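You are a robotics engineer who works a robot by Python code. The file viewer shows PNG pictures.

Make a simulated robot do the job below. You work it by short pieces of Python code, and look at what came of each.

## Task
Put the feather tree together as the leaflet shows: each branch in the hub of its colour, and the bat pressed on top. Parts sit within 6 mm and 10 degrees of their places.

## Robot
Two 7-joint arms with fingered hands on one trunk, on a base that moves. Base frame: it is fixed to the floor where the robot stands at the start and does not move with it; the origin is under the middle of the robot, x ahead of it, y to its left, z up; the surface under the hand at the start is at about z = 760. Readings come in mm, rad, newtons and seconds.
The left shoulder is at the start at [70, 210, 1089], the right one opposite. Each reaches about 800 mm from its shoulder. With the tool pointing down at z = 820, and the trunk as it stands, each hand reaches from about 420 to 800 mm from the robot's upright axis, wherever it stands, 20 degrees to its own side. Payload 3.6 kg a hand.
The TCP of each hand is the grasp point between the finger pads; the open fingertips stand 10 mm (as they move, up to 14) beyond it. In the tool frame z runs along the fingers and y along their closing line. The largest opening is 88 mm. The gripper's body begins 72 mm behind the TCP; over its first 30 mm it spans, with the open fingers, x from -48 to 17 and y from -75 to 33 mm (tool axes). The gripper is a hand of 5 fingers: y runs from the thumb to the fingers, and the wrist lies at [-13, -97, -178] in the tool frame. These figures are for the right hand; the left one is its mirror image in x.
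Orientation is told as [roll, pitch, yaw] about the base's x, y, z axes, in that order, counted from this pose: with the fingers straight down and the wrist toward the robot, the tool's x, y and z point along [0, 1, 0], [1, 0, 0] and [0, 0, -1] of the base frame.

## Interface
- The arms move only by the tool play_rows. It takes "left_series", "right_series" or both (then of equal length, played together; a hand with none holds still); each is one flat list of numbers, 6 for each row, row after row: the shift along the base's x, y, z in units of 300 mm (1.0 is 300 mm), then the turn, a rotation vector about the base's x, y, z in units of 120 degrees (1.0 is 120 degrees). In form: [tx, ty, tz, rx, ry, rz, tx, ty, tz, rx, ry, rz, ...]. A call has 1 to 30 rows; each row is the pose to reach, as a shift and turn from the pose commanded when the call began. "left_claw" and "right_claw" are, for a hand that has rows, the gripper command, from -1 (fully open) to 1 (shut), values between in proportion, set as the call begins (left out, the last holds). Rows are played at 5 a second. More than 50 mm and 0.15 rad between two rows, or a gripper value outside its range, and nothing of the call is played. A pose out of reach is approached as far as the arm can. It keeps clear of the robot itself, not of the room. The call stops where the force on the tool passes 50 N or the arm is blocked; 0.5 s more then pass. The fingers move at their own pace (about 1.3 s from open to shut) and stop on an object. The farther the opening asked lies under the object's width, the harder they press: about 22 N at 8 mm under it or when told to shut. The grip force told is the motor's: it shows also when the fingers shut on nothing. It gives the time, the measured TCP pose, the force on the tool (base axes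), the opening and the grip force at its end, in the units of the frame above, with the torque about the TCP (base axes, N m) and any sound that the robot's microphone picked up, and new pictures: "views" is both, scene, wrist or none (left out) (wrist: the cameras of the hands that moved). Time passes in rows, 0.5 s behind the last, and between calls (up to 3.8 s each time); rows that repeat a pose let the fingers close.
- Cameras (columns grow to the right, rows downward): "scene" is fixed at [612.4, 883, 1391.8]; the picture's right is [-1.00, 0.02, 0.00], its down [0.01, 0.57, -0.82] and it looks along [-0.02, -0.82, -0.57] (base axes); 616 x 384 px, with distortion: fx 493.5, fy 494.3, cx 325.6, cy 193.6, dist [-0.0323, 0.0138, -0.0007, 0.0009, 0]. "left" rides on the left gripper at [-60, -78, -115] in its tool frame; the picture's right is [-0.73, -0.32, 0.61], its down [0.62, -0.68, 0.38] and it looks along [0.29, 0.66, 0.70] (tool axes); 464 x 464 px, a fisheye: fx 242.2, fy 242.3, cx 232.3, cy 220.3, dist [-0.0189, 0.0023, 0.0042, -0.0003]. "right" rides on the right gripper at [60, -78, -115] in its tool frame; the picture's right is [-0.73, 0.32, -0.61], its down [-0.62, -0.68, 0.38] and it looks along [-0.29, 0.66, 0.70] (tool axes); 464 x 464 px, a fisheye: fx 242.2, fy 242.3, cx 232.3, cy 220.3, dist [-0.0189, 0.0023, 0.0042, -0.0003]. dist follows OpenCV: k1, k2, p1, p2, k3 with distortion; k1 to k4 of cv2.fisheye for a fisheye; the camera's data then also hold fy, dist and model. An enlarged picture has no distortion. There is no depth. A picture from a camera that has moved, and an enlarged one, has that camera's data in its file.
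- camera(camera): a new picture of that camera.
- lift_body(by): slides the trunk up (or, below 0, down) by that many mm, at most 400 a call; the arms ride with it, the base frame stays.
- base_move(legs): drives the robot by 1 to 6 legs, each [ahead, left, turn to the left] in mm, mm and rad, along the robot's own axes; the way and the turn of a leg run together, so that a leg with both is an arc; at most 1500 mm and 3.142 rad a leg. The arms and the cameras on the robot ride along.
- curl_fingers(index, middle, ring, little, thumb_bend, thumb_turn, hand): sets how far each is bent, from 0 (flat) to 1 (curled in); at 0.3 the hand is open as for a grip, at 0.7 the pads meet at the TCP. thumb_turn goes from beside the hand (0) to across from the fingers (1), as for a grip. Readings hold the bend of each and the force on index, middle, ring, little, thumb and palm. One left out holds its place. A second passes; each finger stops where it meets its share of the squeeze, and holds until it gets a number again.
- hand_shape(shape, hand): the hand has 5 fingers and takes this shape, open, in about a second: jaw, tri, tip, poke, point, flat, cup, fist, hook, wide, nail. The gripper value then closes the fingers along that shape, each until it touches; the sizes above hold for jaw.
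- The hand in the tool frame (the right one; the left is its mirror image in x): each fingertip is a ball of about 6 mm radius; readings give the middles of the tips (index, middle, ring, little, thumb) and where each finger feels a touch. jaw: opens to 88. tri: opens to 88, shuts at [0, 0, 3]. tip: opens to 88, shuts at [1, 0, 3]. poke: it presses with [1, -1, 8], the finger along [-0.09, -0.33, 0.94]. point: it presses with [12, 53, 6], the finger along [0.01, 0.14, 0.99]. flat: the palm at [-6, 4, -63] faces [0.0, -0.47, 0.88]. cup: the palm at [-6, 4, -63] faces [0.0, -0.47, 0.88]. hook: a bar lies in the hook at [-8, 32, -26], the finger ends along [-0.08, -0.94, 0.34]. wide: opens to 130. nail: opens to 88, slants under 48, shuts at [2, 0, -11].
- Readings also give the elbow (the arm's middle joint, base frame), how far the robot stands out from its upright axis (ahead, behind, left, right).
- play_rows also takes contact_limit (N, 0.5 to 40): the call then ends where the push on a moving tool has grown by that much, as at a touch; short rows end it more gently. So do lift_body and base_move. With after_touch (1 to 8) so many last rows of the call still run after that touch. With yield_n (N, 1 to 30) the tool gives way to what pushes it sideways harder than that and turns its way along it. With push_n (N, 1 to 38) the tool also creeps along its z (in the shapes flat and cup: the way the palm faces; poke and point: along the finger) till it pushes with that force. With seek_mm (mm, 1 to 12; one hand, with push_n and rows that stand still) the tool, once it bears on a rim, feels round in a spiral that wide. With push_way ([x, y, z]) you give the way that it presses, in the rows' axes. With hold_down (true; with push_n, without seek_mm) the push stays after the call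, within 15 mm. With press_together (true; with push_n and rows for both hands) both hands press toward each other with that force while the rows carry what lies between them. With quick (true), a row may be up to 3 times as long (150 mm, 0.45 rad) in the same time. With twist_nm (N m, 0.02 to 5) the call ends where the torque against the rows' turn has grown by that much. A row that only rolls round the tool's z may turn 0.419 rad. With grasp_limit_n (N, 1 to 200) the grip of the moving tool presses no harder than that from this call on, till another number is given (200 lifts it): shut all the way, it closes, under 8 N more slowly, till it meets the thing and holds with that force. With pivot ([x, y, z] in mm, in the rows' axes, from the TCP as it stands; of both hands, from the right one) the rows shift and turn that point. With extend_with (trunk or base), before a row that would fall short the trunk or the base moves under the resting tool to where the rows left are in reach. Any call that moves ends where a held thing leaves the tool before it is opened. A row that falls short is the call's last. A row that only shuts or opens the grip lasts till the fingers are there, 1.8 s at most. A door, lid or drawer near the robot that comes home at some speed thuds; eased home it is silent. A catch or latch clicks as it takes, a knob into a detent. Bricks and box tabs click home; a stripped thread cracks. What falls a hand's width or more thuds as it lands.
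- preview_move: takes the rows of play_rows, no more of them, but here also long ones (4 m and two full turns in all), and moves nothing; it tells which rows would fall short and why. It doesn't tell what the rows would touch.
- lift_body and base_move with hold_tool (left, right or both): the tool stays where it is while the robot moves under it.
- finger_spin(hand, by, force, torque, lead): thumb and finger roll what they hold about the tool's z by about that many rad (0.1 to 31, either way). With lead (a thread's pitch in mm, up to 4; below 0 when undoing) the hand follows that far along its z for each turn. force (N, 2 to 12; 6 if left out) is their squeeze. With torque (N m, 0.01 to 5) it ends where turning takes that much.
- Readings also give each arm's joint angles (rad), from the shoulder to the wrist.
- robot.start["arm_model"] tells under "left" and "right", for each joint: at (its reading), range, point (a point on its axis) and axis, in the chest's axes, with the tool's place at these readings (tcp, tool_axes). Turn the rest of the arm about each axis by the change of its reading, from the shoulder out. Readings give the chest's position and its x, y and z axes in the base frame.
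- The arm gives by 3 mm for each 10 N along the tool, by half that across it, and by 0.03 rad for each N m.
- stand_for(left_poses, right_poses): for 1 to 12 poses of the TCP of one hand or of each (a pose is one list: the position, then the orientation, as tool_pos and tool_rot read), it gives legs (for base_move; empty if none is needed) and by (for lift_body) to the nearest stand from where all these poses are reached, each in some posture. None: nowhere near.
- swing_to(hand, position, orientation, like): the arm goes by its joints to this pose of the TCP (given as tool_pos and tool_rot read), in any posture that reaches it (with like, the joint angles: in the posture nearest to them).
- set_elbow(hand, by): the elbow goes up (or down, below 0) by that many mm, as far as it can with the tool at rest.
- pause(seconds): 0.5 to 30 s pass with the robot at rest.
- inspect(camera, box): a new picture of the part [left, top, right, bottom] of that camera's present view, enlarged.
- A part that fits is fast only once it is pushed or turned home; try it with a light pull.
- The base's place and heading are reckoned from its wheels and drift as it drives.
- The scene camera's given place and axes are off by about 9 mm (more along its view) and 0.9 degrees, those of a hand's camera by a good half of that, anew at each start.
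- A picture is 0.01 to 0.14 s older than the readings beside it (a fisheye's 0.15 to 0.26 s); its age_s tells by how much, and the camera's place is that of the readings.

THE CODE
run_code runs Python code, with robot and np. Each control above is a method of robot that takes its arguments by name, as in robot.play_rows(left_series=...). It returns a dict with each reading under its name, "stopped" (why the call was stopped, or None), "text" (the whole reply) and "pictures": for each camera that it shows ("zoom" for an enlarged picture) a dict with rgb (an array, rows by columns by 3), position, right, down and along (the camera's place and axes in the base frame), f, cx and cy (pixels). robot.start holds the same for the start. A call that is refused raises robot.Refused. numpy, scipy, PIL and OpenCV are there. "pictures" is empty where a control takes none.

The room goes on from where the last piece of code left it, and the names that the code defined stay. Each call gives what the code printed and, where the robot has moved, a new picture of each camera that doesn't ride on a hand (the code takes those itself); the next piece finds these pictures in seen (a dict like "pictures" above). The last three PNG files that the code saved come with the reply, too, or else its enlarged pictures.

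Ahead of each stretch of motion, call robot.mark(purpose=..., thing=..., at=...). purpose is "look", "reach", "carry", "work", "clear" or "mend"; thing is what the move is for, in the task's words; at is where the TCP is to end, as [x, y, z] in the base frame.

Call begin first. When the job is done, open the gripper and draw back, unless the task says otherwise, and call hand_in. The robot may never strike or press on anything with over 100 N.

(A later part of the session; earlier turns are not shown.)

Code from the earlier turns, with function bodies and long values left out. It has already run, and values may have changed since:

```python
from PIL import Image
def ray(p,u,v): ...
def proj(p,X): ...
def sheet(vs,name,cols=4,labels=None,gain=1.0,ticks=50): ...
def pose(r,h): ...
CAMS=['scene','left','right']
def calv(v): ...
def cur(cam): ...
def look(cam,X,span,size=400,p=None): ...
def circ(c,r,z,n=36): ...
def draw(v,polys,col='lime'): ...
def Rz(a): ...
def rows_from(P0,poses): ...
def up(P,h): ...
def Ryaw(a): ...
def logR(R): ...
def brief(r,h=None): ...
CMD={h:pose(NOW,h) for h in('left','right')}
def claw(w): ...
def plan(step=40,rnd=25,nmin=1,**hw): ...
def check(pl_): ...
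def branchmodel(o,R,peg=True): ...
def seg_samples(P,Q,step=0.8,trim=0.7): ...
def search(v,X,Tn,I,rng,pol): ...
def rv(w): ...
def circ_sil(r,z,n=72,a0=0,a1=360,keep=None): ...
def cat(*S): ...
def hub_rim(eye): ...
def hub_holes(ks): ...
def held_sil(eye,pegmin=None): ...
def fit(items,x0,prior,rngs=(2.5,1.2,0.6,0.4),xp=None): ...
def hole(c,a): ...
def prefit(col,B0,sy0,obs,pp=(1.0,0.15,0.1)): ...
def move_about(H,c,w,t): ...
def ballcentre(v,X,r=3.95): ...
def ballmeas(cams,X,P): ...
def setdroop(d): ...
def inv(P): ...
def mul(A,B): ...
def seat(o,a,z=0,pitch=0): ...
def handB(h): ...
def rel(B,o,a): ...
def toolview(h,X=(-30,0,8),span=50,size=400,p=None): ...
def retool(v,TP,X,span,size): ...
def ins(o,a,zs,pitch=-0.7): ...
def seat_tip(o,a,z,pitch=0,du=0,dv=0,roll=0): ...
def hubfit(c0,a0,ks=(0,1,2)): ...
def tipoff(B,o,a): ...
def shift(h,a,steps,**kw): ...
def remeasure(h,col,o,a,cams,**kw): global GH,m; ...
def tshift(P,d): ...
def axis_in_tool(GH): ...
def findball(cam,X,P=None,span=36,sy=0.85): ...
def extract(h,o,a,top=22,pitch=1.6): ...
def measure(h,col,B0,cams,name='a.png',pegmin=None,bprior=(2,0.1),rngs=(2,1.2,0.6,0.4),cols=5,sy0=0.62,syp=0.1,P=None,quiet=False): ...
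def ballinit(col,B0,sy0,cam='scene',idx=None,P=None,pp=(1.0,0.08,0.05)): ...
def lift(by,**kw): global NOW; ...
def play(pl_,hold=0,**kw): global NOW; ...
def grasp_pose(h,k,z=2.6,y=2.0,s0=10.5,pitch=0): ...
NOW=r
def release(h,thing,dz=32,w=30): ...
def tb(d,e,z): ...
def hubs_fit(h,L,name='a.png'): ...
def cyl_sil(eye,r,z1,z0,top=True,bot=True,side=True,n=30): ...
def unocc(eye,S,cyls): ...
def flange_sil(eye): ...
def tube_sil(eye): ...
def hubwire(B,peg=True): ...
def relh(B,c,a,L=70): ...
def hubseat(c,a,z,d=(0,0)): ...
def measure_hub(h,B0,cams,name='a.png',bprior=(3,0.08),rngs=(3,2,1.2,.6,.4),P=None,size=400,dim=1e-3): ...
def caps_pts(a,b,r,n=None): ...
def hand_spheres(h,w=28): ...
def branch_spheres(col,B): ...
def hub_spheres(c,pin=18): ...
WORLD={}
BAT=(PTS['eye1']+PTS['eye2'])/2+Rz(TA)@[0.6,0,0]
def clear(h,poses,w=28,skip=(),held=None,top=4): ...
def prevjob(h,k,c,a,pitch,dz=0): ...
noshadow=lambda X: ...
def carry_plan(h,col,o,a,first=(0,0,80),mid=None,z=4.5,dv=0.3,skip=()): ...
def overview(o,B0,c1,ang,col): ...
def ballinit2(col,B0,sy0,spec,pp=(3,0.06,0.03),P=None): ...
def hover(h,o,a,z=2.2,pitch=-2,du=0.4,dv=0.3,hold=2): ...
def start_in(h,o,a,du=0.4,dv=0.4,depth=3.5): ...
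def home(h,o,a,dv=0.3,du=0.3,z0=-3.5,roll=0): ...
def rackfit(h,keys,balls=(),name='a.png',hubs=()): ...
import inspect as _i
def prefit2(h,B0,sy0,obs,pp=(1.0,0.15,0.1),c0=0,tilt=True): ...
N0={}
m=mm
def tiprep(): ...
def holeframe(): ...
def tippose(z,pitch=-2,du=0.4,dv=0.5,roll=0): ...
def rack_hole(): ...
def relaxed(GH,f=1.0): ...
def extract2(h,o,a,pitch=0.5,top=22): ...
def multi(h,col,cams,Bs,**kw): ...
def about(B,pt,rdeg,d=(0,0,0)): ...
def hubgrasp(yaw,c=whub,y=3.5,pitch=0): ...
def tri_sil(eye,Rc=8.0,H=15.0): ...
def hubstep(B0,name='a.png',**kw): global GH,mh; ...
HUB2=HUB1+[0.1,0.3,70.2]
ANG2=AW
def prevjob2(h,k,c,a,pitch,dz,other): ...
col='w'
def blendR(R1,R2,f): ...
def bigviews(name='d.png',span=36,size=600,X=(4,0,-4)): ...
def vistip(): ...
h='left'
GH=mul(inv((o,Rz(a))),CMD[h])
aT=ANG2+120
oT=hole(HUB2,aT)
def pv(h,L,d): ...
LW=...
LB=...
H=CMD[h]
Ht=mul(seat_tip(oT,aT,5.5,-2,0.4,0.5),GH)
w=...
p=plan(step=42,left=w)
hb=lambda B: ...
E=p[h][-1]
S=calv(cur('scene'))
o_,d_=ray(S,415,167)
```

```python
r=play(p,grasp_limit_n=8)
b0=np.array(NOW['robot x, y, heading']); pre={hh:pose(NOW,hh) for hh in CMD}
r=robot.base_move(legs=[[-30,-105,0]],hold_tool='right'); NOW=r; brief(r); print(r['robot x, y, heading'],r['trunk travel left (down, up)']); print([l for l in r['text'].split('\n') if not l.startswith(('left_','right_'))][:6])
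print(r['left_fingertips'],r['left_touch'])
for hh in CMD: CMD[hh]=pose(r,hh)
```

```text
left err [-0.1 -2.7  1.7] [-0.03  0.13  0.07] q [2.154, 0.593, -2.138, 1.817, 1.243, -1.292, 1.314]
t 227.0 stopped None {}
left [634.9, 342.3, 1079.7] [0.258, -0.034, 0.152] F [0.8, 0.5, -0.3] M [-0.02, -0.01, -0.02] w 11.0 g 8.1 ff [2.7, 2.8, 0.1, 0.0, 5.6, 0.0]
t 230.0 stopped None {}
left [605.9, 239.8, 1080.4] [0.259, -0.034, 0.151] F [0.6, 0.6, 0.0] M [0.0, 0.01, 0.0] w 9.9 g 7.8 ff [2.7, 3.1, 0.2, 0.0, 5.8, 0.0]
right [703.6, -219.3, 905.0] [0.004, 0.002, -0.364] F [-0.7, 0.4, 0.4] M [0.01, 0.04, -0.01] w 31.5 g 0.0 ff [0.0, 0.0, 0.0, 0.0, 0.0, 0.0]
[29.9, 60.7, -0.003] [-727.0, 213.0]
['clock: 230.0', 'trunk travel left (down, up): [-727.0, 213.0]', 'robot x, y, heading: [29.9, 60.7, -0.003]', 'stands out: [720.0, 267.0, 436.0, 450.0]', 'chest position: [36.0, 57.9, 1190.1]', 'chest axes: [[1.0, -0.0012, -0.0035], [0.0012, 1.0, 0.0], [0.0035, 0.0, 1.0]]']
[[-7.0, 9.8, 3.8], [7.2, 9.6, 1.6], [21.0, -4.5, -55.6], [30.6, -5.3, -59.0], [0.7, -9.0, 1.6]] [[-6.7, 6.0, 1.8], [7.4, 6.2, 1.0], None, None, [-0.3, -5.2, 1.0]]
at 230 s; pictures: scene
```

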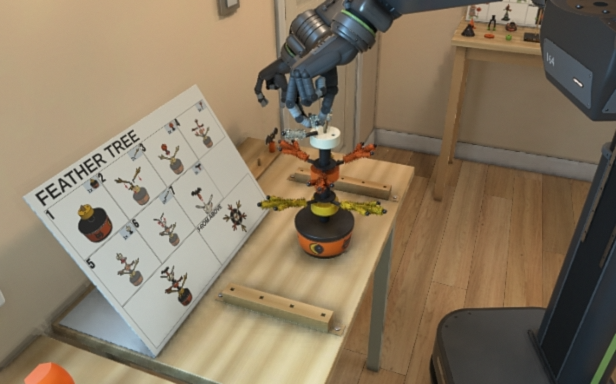

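```python
pl=cur('left'); Image.fromarray(pl['rgb']).resize((700,700)).save('a.png')
TT=rackfit('left',[],[],'b.png',holes=['Ly1','Lw','Ly2','Lo'],hubs=[(HUB2,ANG2)])
```

```text
fit [-1.9  -0.35 -0.2 ] [-0.17 -0.08 -0.1 ] {'n': 177, 'inl': 0.85, 'med': 0.056} true-cmd [ 0.47  1.38 -1.19]
at 230 s; pictures: a.png, b.png
```

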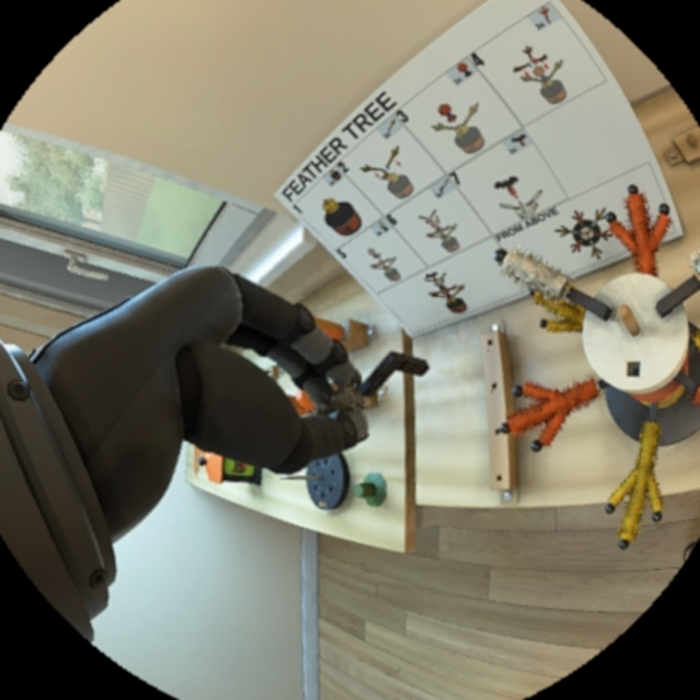

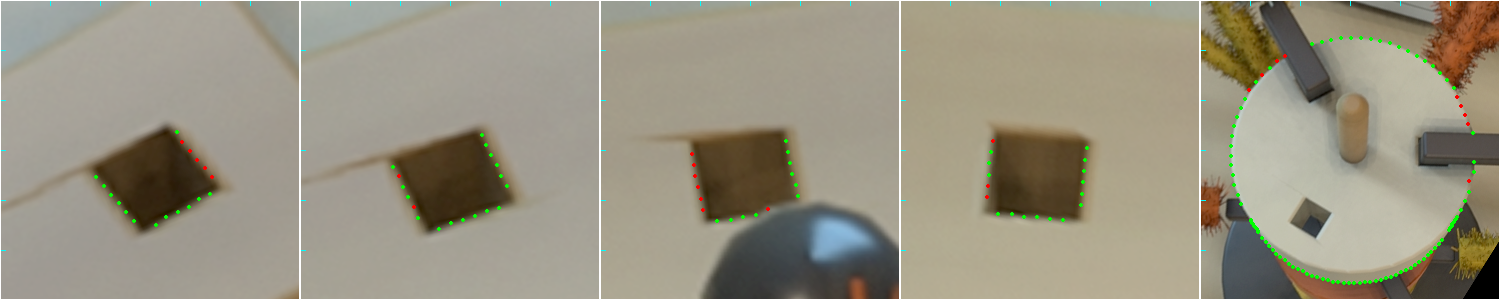

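```python
CMD[h]=TT; H=TT; Ht=mul(seat_tip(oT,aT,6,-2,0.4,0.5),GH)
w=[(Ht[0]+Rz(aT)@[8,-6,26],blendR(H[1],Ht[1],0.95)),Ht]
p=plan(step=42,left=w); tail=[mul(seat_tip(oT,aT,zz,pt,0.4,0.3),GH) for zz,pt in[(0,-4),(-10,-4),(-20,-4)]]
check({h:p[h]+tail}); cl=clear(h,p[h],w=10,held=hb,top=5); print(cl)
if cl[0][1]>=1 and cl[1][1]>15:
    r=play(p,hold=3); print(r['left_fingertips'],r['left_touch']); v2=overview(oT,handB(h),HUB2,ANG2,col)
```

```text
{'left': 11} ['every row is in reach']
[(('held', 'hub2'), 4, 7), (('held', 'W2'), 22, 7), (('held', 'W0'), 22, 7), (('fing', 'hub2'), 28, 7), (('thumb', 'hub2'), 33, 7)]
left err [-1.43 -1.29  0.68] [ 0.03 -0.21 -0.08] q [2.281, -0.073, -2.484, 1.592, 1.92, -1.419, 2.046]
t 232.3 stopped None {}
left [547.5, 158.2, 1036.9] [0.279, -0.091, 0.932] F [-1.0, 0.6, 0.7] M [0.01, -0.01, 0.03] w 9.8 g 7.4 ff [2.7, 2.9, 0.1, 0.0, 5.5, 0.1]
[[-7.0, 9.8, 3.8], [7.8, 9.5, 1.4], [21.0, -4.5, -55.6], [30.6, -5.3, -59.0], [0.7, -9.0, 1.6]] [[-7.2, 5.2, 1.4], [7.9, 5.8, 0.9], None, None, [0.1, -3.8, 1.5]]
Traceback (most recent call last):
  File "code211", line 6, in <module>
    r=play(p,hold=3); print(r['left_fingertips'],r['left_touch']); v2=overview(oT,handB(h),HUB2,ANG2,col)
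                                                                      ~~~~~~~~^^^^^^^^^^^^^^^^^^^^^^^^^^^
  File "code102", line 5, in overview
    vs=[look(c,o+[0,0,10],70,450) for c in CAMS]; vs=[draw(v,branchmodel(*B0)+hubmodel(c1,ang,tube=False)) for v in vs]
        ~~~~^^^^^^^^^^^^^^^^^^^^^
  File "code14", line 15, in look
    return calv(vview(cam,dn,span/2/dist,size=size,cur=p))
                ~~~~~^^^^^^^^^^^^^^^^^^^^^^^^^^^^^^^^^^^^
  File "code10", line 15, in vview
    z=robot.inspect(camera=cam,box=[int(l),int(t),int(r_),int(b_)])['pictures']['zoom']
      ~~~~~~~~~~~~~^^^^^^^^^^^^^^^^^^^^^^^^^^^^^^^^^^^^^^^^^^^^^^^^
Refused: -344 is not a number from 0 to 464
at 232 s; pictures: scene, 2704_zoom.png, 2706_zoom.png
```

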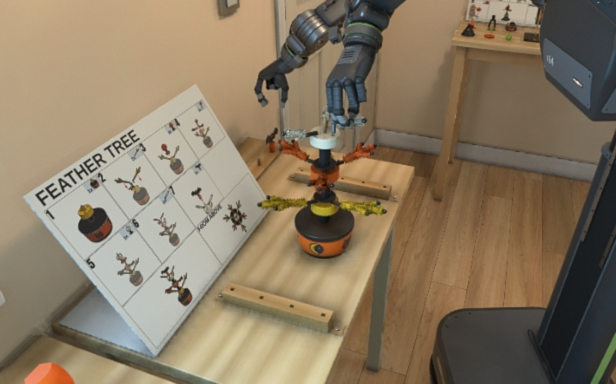

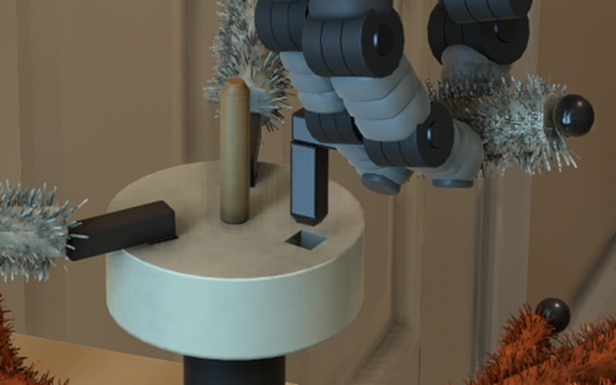

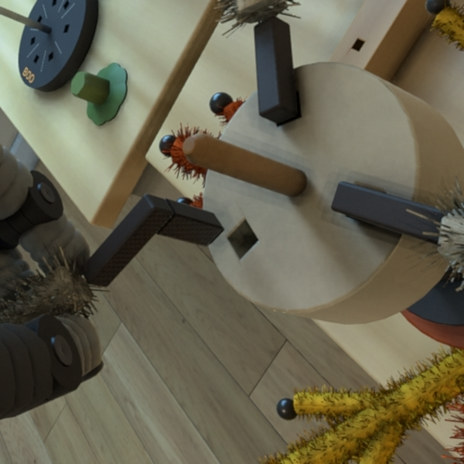

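```python
def bigviews(name='d.png',span=36,size=600,X=(4,0,-4)):
    vs=[]
    for c in CAMS:
        if ('ctf',c) not in m: continue
        Q,t_=m['ctf',c]; v=look(c,Q@(m['S'][0]+m['S'][1]@np.array(X,float))+t_,span,size); vs.append(draw(v,[q@Q.T+t_ for q in branchmodel(*m['S'])],'cyan'))
    sheet(vs,name,cols=len(vs),gain=1.6)
camsT=dict(left=dict(hub=(HUB2,ANG2,[1])),scene=dict(hub=(HUB2,ANG2,[1]),balls=[0],keep=lambda X:X[:,0]<3.5))
B0=handB(h); Bs=[about(B0,(30,0,9),r_,d_) for r_,d_ in[((0,0,0),(0,0,0)),((0,0,-2.5),(0,1,0)),((0,0,2.5),(0,1,0)),((0,2,0),(0,1,1)),((0,-2,0),(0,0,-1)),((-3,0,0),(0,2,0))]]
mm=multi(h,col,camsT,Bs,pegmin=-12,sy0=.72,npri=.04,rngs=(2,1.2,.8,.6,.4))
remeasure(h,col,oT,aT,camsT,B0=mm['B'],sy0=mm['sy'],npri=.08,name='e.png',cols=5,rngs=(1.2,.8,.6,.4,.3)); axis_in_tool(GH); t=tiprep(); bigviews()
```

```text
{'n': 388, 'inl': 0.83, 'med': 0.06} 322 [ 573.1   143.31 1026.64] 0.699
{'n': 388, 'inl': 0.83, 'med': 0.058} 322 [ 573.07  143.2  1026.69] 0.7
{'n': 388, 'inl': 0.83, 'med': 0.058} 322 [ 573.08  143.21 1026.7 ] 0.703
{'n': 387, 'inl': 0.82, 'med': 0.063} 317 [ 573.09  143.17 1026.72] 0.7
{'n': 388, 'inl': 0.82, 'med': 0.061} 318 [ 573.1   143.34 1026.62] 0.701
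{'n': 388, 'inl': 0.82, 'med': 0.058} 318 [ 573.06  143.21 1026.7 ] 0.7
left cam err [-1.97  0.05  0.25] [ 0.04  0.1  -0.06]
scene cam err [-0.21  0.23  0.28] [-0. -0.  0.]
{'n': 378, 'inl': 0.83, 'med': 0.059} branch change [-0.01  0.05 -0.  ] [-0.03  0.09 -0.04] sy 0.698 hub turn 0.87 c 2.0 n [ 0.11 -0.01] hub tilt [-0.36  0.21]
  seat: origin [ 1.22  0.16 21.8 ] peg tip [ 2.34 -1.44  5.92] rot [-5.79 -3.98  1.11]
hand [ 0.84 -0.26 -0.23] [ 0.13 -0.27 -0.16]
slip [-0.26 -1.35 -1.06] [ 5.5   2.14 -1.35] hand in branch [30.44 -0.64  7.28]
stem axis in tool [-8.4  -0.37 -1.43] [ 8.65 -0.92 -2.05]
TIP vs hole [ 2.31 -1.69  5.94] rot [-6.24 -3.97  0.25] visual [ 2.43 -3.18  6.15]
at 232 s; pictures: e.png, d.png
```

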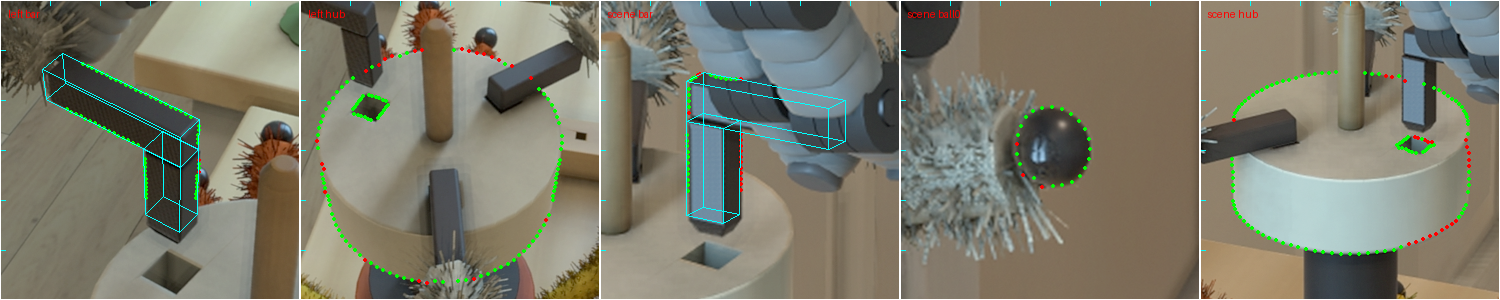

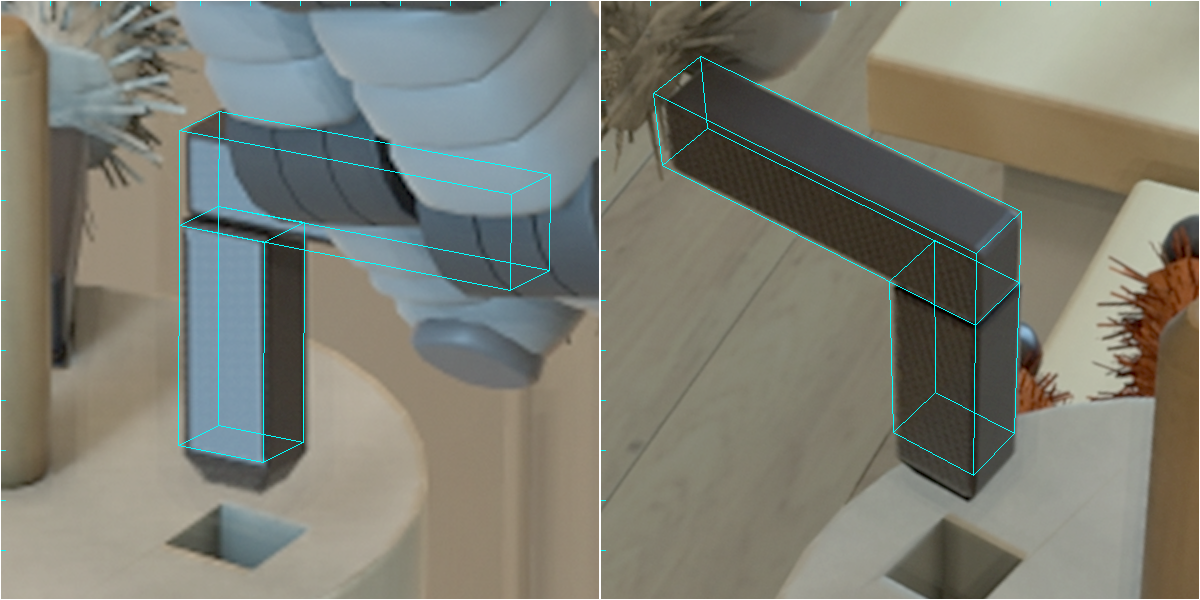

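```python
N0['left']=(0.1,-0.01)
Ht=tippose(2.4,-2,0.35,0.7,-0.5); H=CMD[h]; print(Rz(-aT)@(Ht[0]-H[0]),np.degrees(logR(Ht[1]@H[1].T)))
p=plan(step=5,left=[Ht]); rr=robot.preview_move(left_series=rows_from(H,p[h]+[up(Ht,-10),up(Ht,-21)])); print(len(p[h]),rr['text'].split('\n')[0])
if rr['text'].startswith('every'):
    r=play(p,hold=2)
    remeasure(h,col,oT,aT,camsT,npri=.05,name='e.png',cols=5,rngs=(2,1.2,.8,.6,.4,.3)); t=tiprep(); bigviews()
```

```text
[-1.11 -0.16 -4.47] [-5.84  1.67 -0.15]
9 every row is in reach
left err [-0.79 -3.17  0.88] [-0.04 -0.16  0.2 ] q [2.274, -0.003, -2.461, 1.606, 1.927, -1.365, 2.028]
t 234.6 stopped None {}
left [548.6, 156.5, 1032.4] [0.239, 0.005, 0.933] F [0.2, 0.6, -0.3] M [0.02, 0.03, -0.01] w 9.8 g 8.2 ff [2.7, 2.9, 0.0, 0.0, 5.4, 0.1]
left cam err [-0.71 -0.28  1.2 ] [ 0.03  0.03 -0.04]
scene cam err [-0.19  0.07  0.17] [-0. -0.  0.]
{'n': 361, 'inl': 0.78, 'med': 0.057} branch change [ 0.29 -0.95  0.13] [-0.43 -0.45 -0.85] sy 0.725 hub turn 0.75 c 2.0 n [ 0.15 -0.05] hub tilt [-0.35  0.1 ]
  seat: origin [-1.04  1.79 18.68] peg tip [-0.66  1.79  2.68] rot [ 0.01 -1.35  0.02]
hand [-0.73  0.64  0.29] [ 0.1  -0.19  0.07]
slip [0.02 0.28 0.32] [-0.26 -0.52  0.92] hand in branch [30.47 -0.36  7.6 ]
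TIP vs hole [-0.64  1.59  2.71] rot [-0.34 -1.47 -0.73] visual [-0.43 -0.45  2.88]
at 235 s; pictures: scene, e.png, d.png
```

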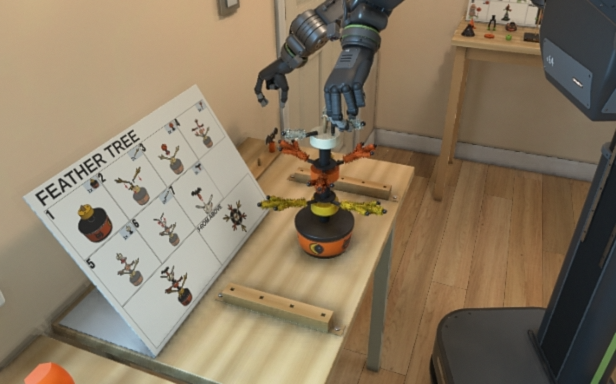

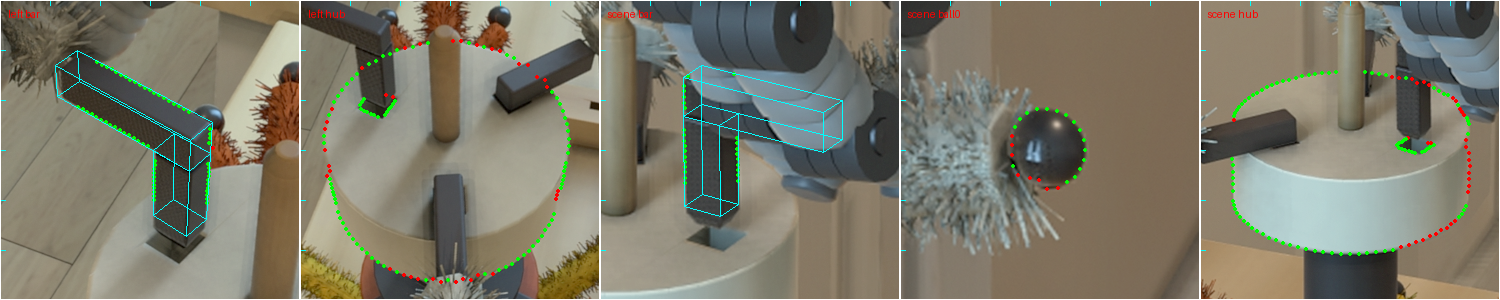

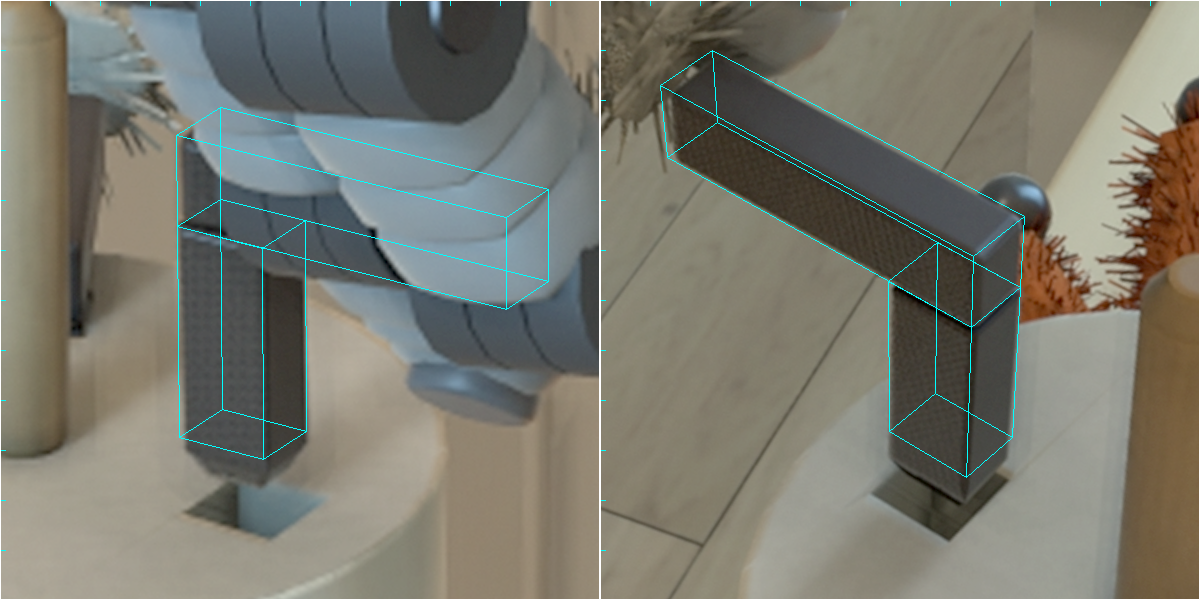

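```python
r=shift(h,aT,[[0.9,-0.3,-0.8],[0.9,-0.3,-3.3],[0.9,-0.3,-6.0]],contact_limit=2.5)
camsT['scene']['keep']=lambda X:(X[:,0]<3.5)&(X[:,2]<-3)
remeasure(h,col,oT,aT,camsT,npri=.05,name='e.png',cols=5,pegmin=-10,rngs=(2,1.2,.8,.6,.4,.3)); t=tiprep(); bigviews()
```

```text
left err [-0.65 -2.59  0.49] [-0.05 -0.03  0.13] q [2.262, -0.007, -2.464, 1.607, 1.92, -1.358, 2.04]
t 235.7 stopped None {}
left [548.4, 156.9, 1026.3] [0.239, 0.003, 0.933] F [-0.4, -0.3, 0.4] M [0.0, 0.0, -0.03] w 9.8 g 7.8 ff [2.5, 2.8, 0.0, 0.0, 5.5, 0.0]
left cam err [-1.98 -2.64 -1.08] [ 0.04  0.02 -0.05]
scene cam err [ 0.03 -0.11  0.22] [-0. -0.  0.]
{'n': 297, 'inl': 0.76, 'med': 0.059} branch change [0.19 2.75 2.59] [ 0.83 -2.11 -1.67] sy 0.772 hub turn 0.85 c 2.0 n [ 0.12 -0.02] hub tilt [-0.13  0.24]
  seat: origin [ 1.25 -0.53 15.59] peg tip [ 1.28 -1.06 -0.4 ] rot [-1.92 -0.12 -1.63]
hand [-0.11 -0.16 -0.02] [-0.09  0.15  0.01]
slip [-1.72  2.5  -2.21] [ 2.1  -1.29  1.63] hand in branch [28.75  2.14  5.39]
TIP vs hole [ 1.26 -1.33 -0.44] rot [-2.16  0.01 -2.47] visual [ 1.39 -2.76 -0.37]
at 236 s; pictures: scene, e.png, d.png
```

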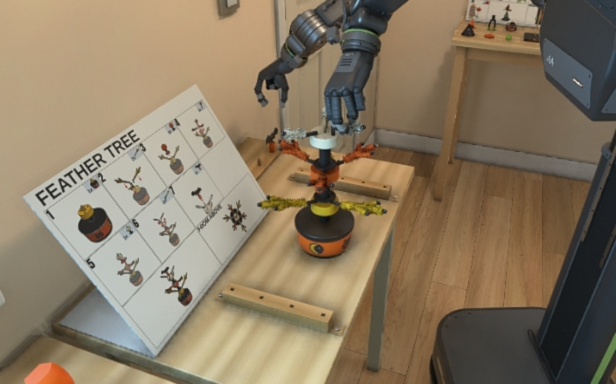

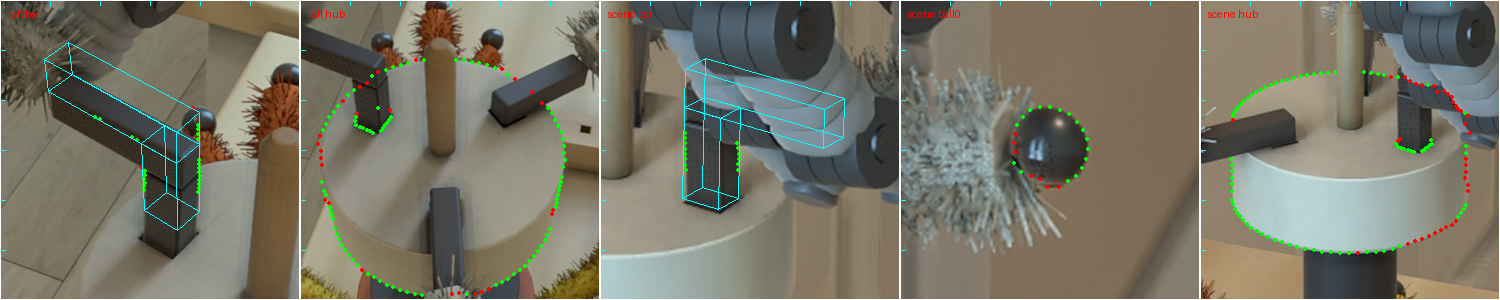

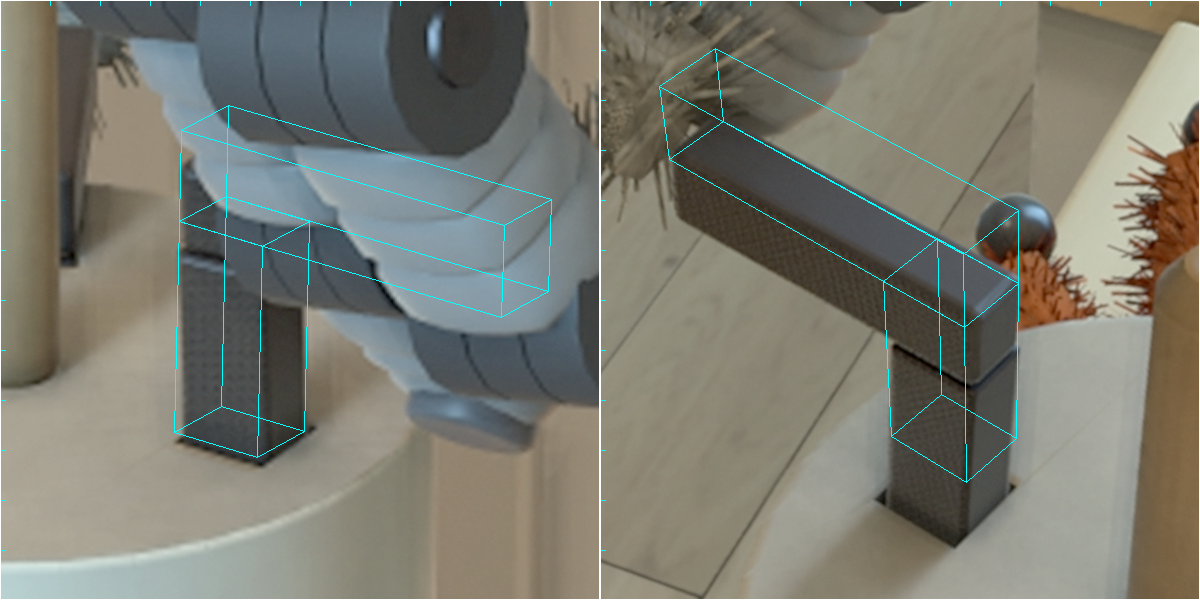

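```python
Bs=[seat_tip(oT,aT,z,-1.4,0.2,1.2,0) for z in(-3.4,-2.8,-4)]
mm=multi(h,col,camsT,Bs,pegmin=-9,sy0=.72,syp=.03,npri=.03,bprior=(.7,.03),rngs=(1.5,1,.8,.6,.4))
remeasure(h,col,oT,aT,camsT,B0=mm['B'],sy0=mm['sy'],syp=.03,npri=.03,name=None,bprior=(.7,.03),pegmin=-9,rngs=(.8,.6,.4,.3)); t=tiprep(); bigviews(); axis_in_tool(GH)
```

```text
{'n': 268, 'inl': 0.6, 'med': 0.117} 161 [ 573.39  141.98 1018.47] 0.724
{'n': 273, 'inl': 0.59, 'med': 0.126} 161 [ 573.36  140.98 1018.37] 0.736
{'n': 276, 'inl': 0.62, 'med': 0.104} 171 [ 573.5   142.16 1017.9 ] 0.731
left cam err [-1.55 -1.45  1.18] [-0.02 -0.04  0.02]
scene cam err [ 0.04 -0.3   0.11] [ 0.  0. -0.]
{'n': 259, 'inl': 0.6, 'med': 0.099} branch change [0.01 0.06 0.26] [-0.78  0.35  0.47] sy 0.733 hub turn 1.2 c 2.0 n [ 0.1 -0. ] hub tilt [-0.22  0.23]
  seat: origin [ 0.2   0.75 13.39] peg tip [ 0.5   0.87 -2.61] rot [ 0.41 -1.08  0.5 ]
hand [-0.35  1.21 -2.26] [ 0.06  0.06 -0.06]
slip [ 0.86 -0.92 -0.63] [-2.36  0.88 -2.16] hand in branch [29.6   1.22  4.76]
TIP vs hole [ 0.51  0.49 -2.63] rot [ 0.09 -1.01 -0.7 ] visual [ 0.59 -0.84 -2.59]
stem axis in tool [-6.94  1.41 -3.83] [10.12  1.02 -4.17]
at 236 s; pictures: d.png
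```

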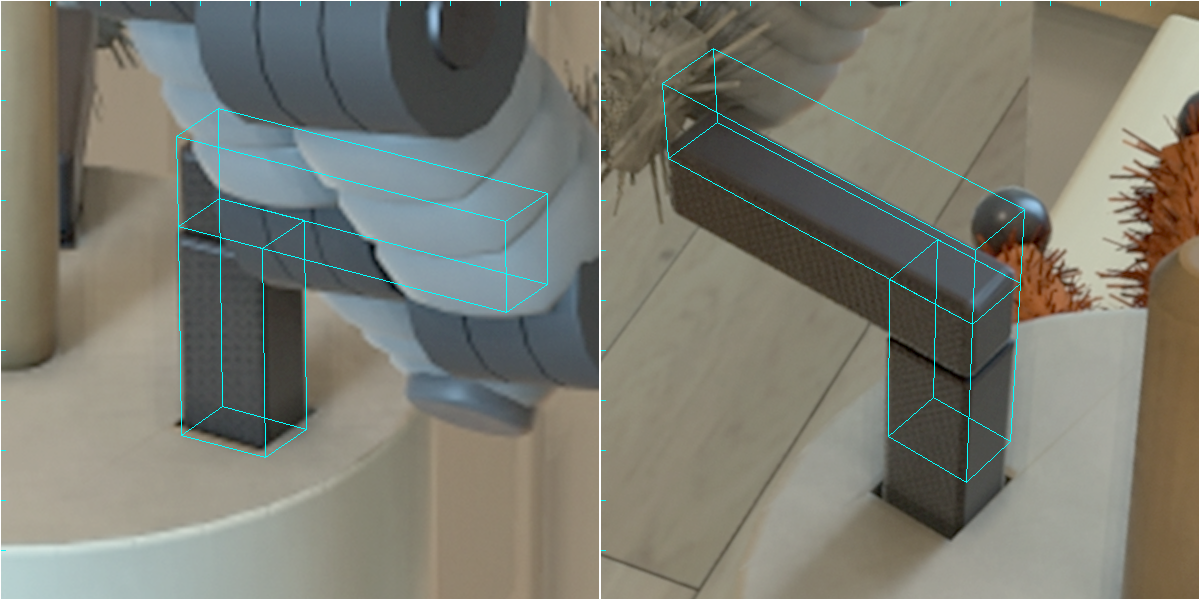

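```python
st=[[0,0,-2.5],[-0.1,0,-6],[-0.15,0,-9.5],[-0.2,0,-12.3],[-0.2,0,-14.0]]
H=CMD[h]; check({h:[(H[0]+Rz(aT)@np.array(s),H[1]) for s in st]})
r=shift(h,aT,st,contact_limit=2.5)
vs=[look(c,oT+Rz(aT)@[6,0,3],45,600) for c in('scene','left')]; sheet(vs,'d.png',cols=2,gain=1.6)
```

```text
{'left': 5} ['every row is in reach']
left err [-1.26 -1.65  2.86] [-0.02 -0.24  0.18] q [2.236, -0.012, -2.473, 1.609, 1.902, -1.34, 2.061]
t 237.2 stopped None {}
left [547.7, 156.6, 1012.4] [0.239, 0.003, 0.933] F [-0.7, 0.4, 0.7] M [0.0, 0.01, 0.0] w 9.8 g 8.4 ff [2.5, 3.0, 0.1, 0.0, 5.4, 0.1]
at 237 s; pictures: scene, d.png
```

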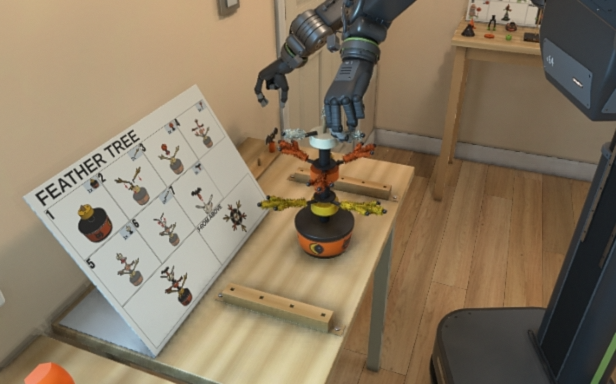

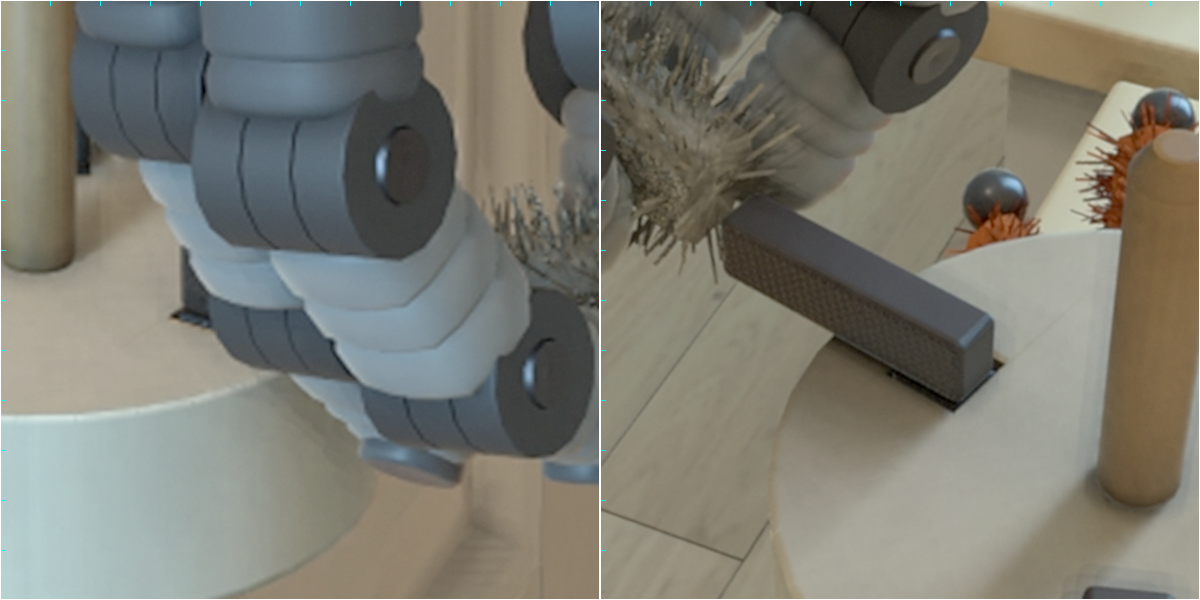

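```python
CMD['left']=pose(NOW,'left')
r=release('left','white branch',dz=42,w=32)
WORLD['W1']=branch_spheres('w',(oT,Rz(aT)))
BV=[look('right',BAT-[0,0,8],90,800),look('scene',BAT-[0,0,8],90,800)]; sheet(BV,'a.png',cols=2,gain=1.5)
```

```text
left err [-0.3 -0.3 -0.1] [-0.09  0.07 -0.  ] q [2.306, 0.019, -2.428, 1.599, 1.936, -1.412, 1.998]
t 239.7 stopped None {}
left [547.4, 156.3, 1054.3] [0.239, 0.005, 0.933] F [0.5, 0.1, 0.0] M [0.03, -0.02, -0.01] w 30.3 g 0.1 ff [0.1, 0.0, 0.1, 0.0, 0.0, 0.0]
at 240 s; pictures: scene, a.png
```

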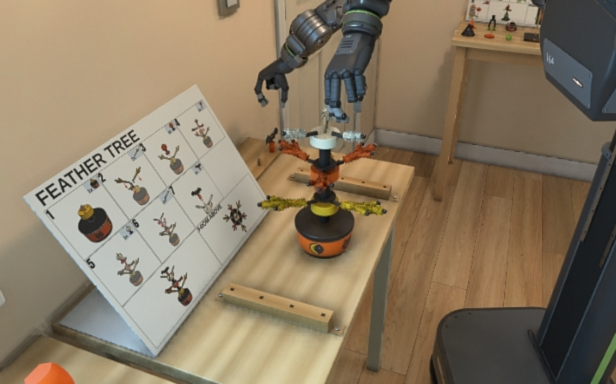

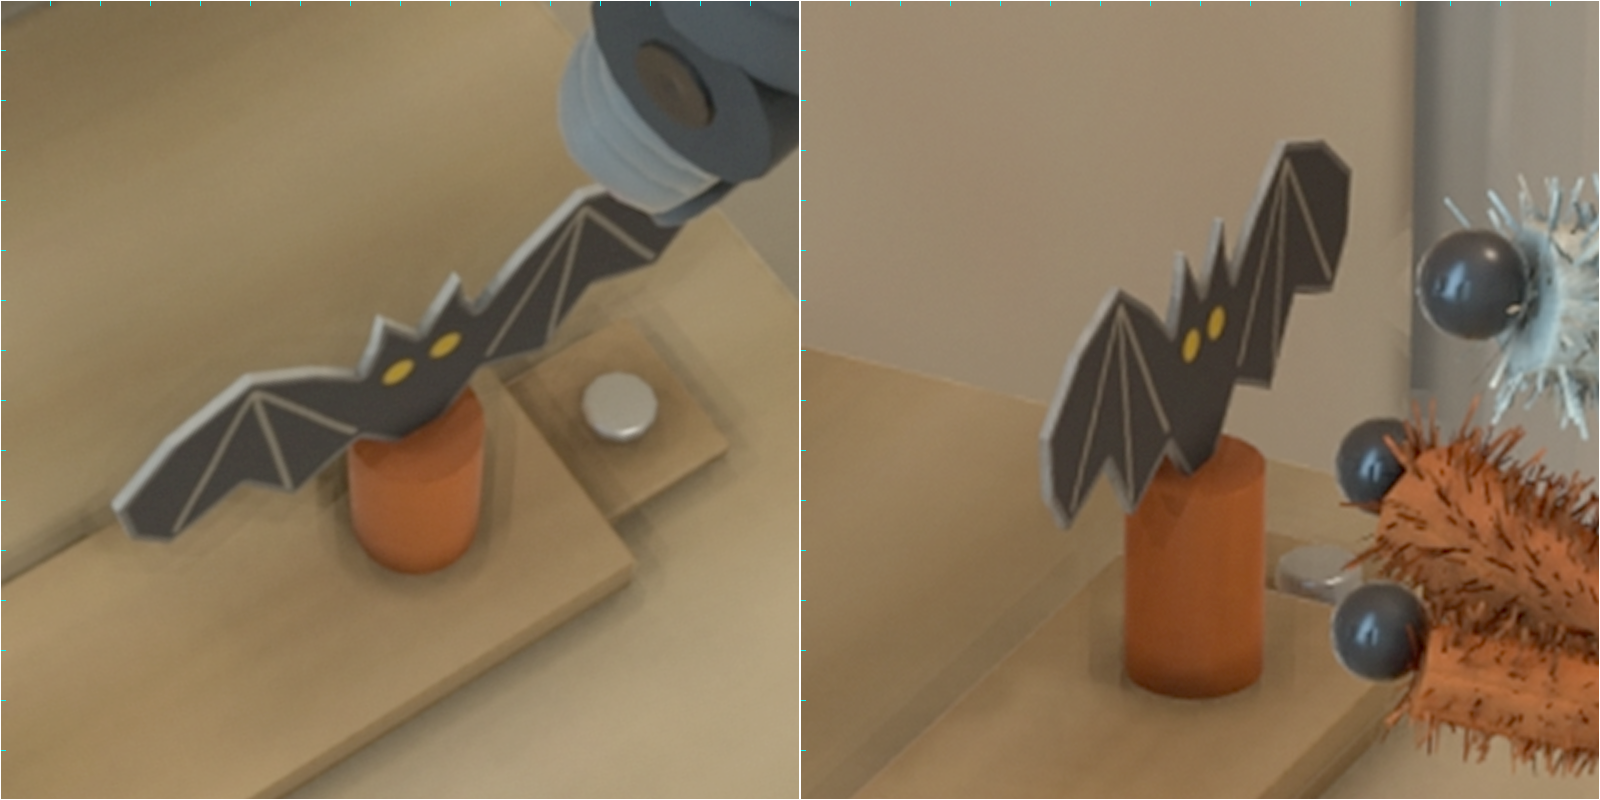

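```python
def tri2(obs):
    A_=np.zeros((3,3));b_=np.zeros(3);rs=[]
    for v,uv in obs:
        o_,d=ray(v,*uv); d=d/np.linalg.norm(d); M_=np.eye(3)-np.outer(d,d); A_+=M_; b_+=M_@o_; rs.append((M_,o_))
    X=np.linalg.solve(A_,b_); return X,max(np.linalg.norm(M_@(X-o_)) for M_,o_ in rs)
pk=dict(eyeL=((398,372),(391,345)),eyeR=((445,345),(416,323)),earL=((382,320),(383,256)),earR=((457,277),(421,221)),apL=((255,395),(321,307)),apR=((584,210),(487,162)),oL=((176,530),(272,512)),oR=((652,256),(531,278)),mL=((290,488),(331,500)),mR=((553,334),(478,357)),iL=((356,431),(368,431)),iR=((488,355),(441,365)),tipL=((118,510),(251,440)))
BP={}
for n_,(u1,u2) in pk.items(): BP[n_],e=tri2([(BV[0],u1),(BV[1],u2)]); print(n_,BP[n_],round(e,2))
for n_ in('eye','ear','ap','o','m','i'):
    d=BP[n_+'L']-BP[n_+'R']; print(n_,'mid',(BP[n_+'L']+BP[n_+'R'])/2,'len',round(np.linalg.norm(d),1),'ang',round(np.degrees(np.arctan2(d[1],d[0])),1),'dz',round(d[2],2))
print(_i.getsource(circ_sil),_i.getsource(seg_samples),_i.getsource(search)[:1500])
```

```text
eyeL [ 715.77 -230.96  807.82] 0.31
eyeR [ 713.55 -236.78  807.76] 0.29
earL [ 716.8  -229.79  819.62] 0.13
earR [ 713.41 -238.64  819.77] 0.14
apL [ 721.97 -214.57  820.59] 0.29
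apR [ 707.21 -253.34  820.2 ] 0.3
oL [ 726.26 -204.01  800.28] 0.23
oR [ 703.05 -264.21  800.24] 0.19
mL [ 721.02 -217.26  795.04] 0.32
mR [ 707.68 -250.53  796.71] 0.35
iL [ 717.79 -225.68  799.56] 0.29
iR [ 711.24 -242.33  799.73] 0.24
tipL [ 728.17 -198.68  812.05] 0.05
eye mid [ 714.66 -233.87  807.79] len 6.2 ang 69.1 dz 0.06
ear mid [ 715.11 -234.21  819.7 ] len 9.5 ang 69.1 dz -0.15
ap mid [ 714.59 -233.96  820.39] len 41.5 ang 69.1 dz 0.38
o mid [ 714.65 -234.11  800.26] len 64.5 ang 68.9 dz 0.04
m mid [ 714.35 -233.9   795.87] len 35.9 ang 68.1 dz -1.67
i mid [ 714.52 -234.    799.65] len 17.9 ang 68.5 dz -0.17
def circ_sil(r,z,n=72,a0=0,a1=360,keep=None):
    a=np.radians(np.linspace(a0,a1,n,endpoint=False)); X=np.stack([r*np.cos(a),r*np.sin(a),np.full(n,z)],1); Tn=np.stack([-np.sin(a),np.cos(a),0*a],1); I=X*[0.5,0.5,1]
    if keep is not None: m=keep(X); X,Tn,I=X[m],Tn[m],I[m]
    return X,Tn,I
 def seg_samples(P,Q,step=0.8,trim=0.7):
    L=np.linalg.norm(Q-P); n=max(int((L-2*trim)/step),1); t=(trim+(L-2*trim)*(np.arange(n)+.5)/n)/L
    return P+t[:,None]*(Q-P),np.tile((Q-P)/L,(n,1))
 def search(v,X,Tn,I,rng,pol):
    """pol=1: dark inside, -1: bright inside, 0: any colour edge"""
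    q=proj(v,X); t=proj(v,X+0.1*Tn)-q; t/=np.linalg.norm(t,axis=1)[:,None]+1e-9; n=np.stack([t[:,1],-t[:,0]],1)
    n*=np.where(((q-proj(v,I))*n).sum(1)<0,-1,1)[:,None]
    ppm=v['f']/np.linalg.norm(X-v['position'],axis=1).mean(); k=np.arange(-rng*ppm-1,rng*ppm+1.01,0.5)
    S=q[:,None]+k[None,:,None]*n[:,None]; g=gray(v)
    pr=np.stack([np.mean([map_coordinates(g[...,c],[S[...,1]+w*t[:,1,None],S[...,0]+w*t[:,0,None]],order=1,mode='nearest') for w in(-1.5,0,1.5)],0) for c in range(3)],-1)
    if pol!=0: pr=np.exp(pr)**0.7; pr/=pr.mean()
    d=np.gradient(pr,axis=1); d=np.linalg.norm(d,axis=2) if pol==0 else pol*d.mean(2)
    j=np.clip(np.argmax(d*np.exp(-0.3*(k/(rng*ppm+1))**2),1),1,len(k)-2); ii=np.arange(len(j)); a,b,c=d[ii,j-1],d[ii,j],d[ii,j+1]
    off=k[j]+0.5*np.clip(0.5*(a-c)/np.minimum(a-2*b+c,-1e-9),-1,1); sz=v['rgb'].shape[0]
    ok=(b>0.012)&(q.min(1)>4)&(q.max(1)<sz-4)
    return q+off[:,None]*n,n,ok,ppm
at 240 s; pictures: none, as the robot has not moved
```

```python
def sleeve_sil(eye,R=7.8,Hs=26.,z0=0.5,z1=None,rim=True):
    e=eye*[1,1,0]; D=np.linalg.norm(e); a=np.degrees(np.arctan2(e[1],e[0])); ph=np.degrees(np.arccos(min(R/D,1))); S=[]
    if rim: S.append(circ_sil(R,0,24,a-ph+8,a+ph-8))
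    for sg in(1,-1):
        P=Rz(a+sg*ph)@[R,0,0]; x,t=seg_samples(P+[0,0,z0],P+[0,0,z1 or Hs-3],0.8,0.5); S.append((x,t,x*[.3,.3,1]))
    return cat(*S)
c0=np.array([715.5,-234.3,768.5])
vs=[look('right',c0+[0,0,13],42,500),look('scene',c0+[0,0,13],42,500)]
items=[(v,lambda x:(np.diag([1+x[3],1+x[3],1]),c0+x[:3]),sleeve_sil,0) for v in vs]
x,info=fit(items,np.zeros(4),np.array([3,3,3,.1]),(2.5,1.5,1,.6,.4)); print(c0+x[:3],7.8*(1+x[3]),info)
SB=c0+x[:3]; SR=7.8*(1+x[3])
vs=[draw(v,[circ(SB,SR,SB[2]+z) for z in(0,24,26,28)]) for v in vs]; sheet(vs,'a.png',cols=2,gain=1.5)
```

```text
[ 715.72 -234.76  764.92] 8.19673390826176 {'n': 152, 'inl': 0.66, 'med': 0.076}
at 240 s; pictures: a.png
```

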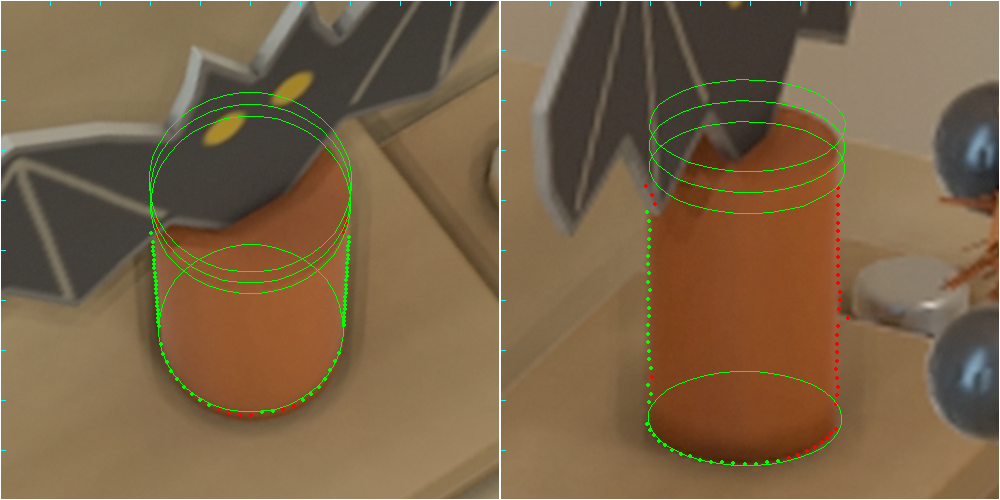

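```python
BA=69.0; SB=np.array([715.7,-234.7,765.3]); h='right'
A=(SB+[0,0,42.7],Ryaw(BA-90)); LOOK3=(np.array([450.,340,1075]),Ryaw(-45)); HL=CMD['left']
p=plan(left=[(HL[0]+[-18,30,22],blendR(HL[1],LOOK3[1],0.1)),LOOK3],right=[up(A,60),up(A,24)]); check(p)
print(clear('left',p['left'],w=32),clear('right',p['right'],w=26,skip=('bat',)))
Bp=(HUB2+[0,0,42.7],Ryaw(53.6-90))
print(robot.preview_move(left_series=rows_from(CMD['left'],[LOOK3]*6),right_series=rows_from(CMD['right'],[A,up(A,40),(np.array([680,-120,1050.]),Ryaw(-28)),up(Bp,60),up(Bp,30),up(Bp,-5)]))['text'].split('\n')[0])
```

```text
{'left': 18, 'right': 18} ['every row is in reach']
[(('fing', 'W1'), 31, 0), (('thumb', 'W1'), 33, 0), (('fing', 'hub2'), 45, 0), (('thumb', 'hub2'), 54, 0)] [(('cam', 'Y2'), 151, 17), (('cam', 'leaf'), 157, 17), (('cam', 'W2'), 164, 0), (('cam', 'O2'), 180, 17)]
every row is in reach
at 240 s; pictures: scene
```

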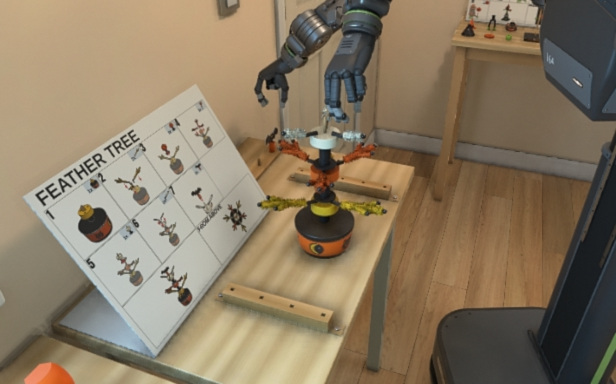

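```python
robot.mark(purpose='reach',thing='bat',at=[float(x) for x in A[0]])
r=play(p,hold=2,right_claw=claw(24))
Bb=(SB,Rz(BA))
BL={n_:Rz(-BA)@(X-SB) for n_,X in BP.items()}
for n_,X in BL.items(): print(n_,X,end='; ')
vs=[look(c,SB+[0,0,38],110,600) for c in('right','scene','left')]
for i,v in enumerate(vs):
    v['marks']=[(proj(v,X)[0],'red') for X in BP.values()]; vs[i]=draw(v,[circ(SB,8,SB[2]+z) for z in(0,26)])
sheet(vs,'a.png',cols=3,gain=1.5)
```

```text
left err [-0.3  1.4  0.3] [0.28 0.45 0.14] q [2.323, 1.51, -2.126, 2.176, 1.798, -1.073, -0.133]
right err [-1.1 -2.5  0.8] [0.31 0.   0.14] q [1.478, 0.557, -2.096, 1.028, 1.091, -0.688, 1.281]
t 244.8 stopped None {}
left [449.7, 341.4, 1075.3] [-0.002, 0.009, -0.783] F [0.3, -0.6, 0.7] M [-0.01, 0.03, 0.01] w 30.3 g 0.2 ff [0.0, 0.0, 0.1, 0.0, 0.0, 0.0]
right [714.6, -237.2, 832.8] [0.005, 0.002, -0.364] F [0.4, 0.2, -0.7] M [-0.01, 0.02, -0.01] w 24.7 g 0.1 ff [0.0, 0.0, 0.0, 0.1, 0.0, 0.0]
eyeL [ 3.52  1.27 42.52]; eyeR [-2.71  1.26 42.46]; earL [ 4.98  0.73 54.32]; earR [-4.49  0.73 54.47]; apL [21.04  1.36 55.29]; apR [-20.45   1.25  54.9 ]; oL [32.44  1.14 34.98]; oR [-32.09   1.24  34.94]; mL [18.19  1.28 29.74]; mR [-17.65   1.81  31.41]; iL [ 9.18  1.28 34.26]; iR [-8.72  1.43 34.43]; tipL [38.1   1.26 46.75];
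at 245 s; pictures: scene, a.png
```

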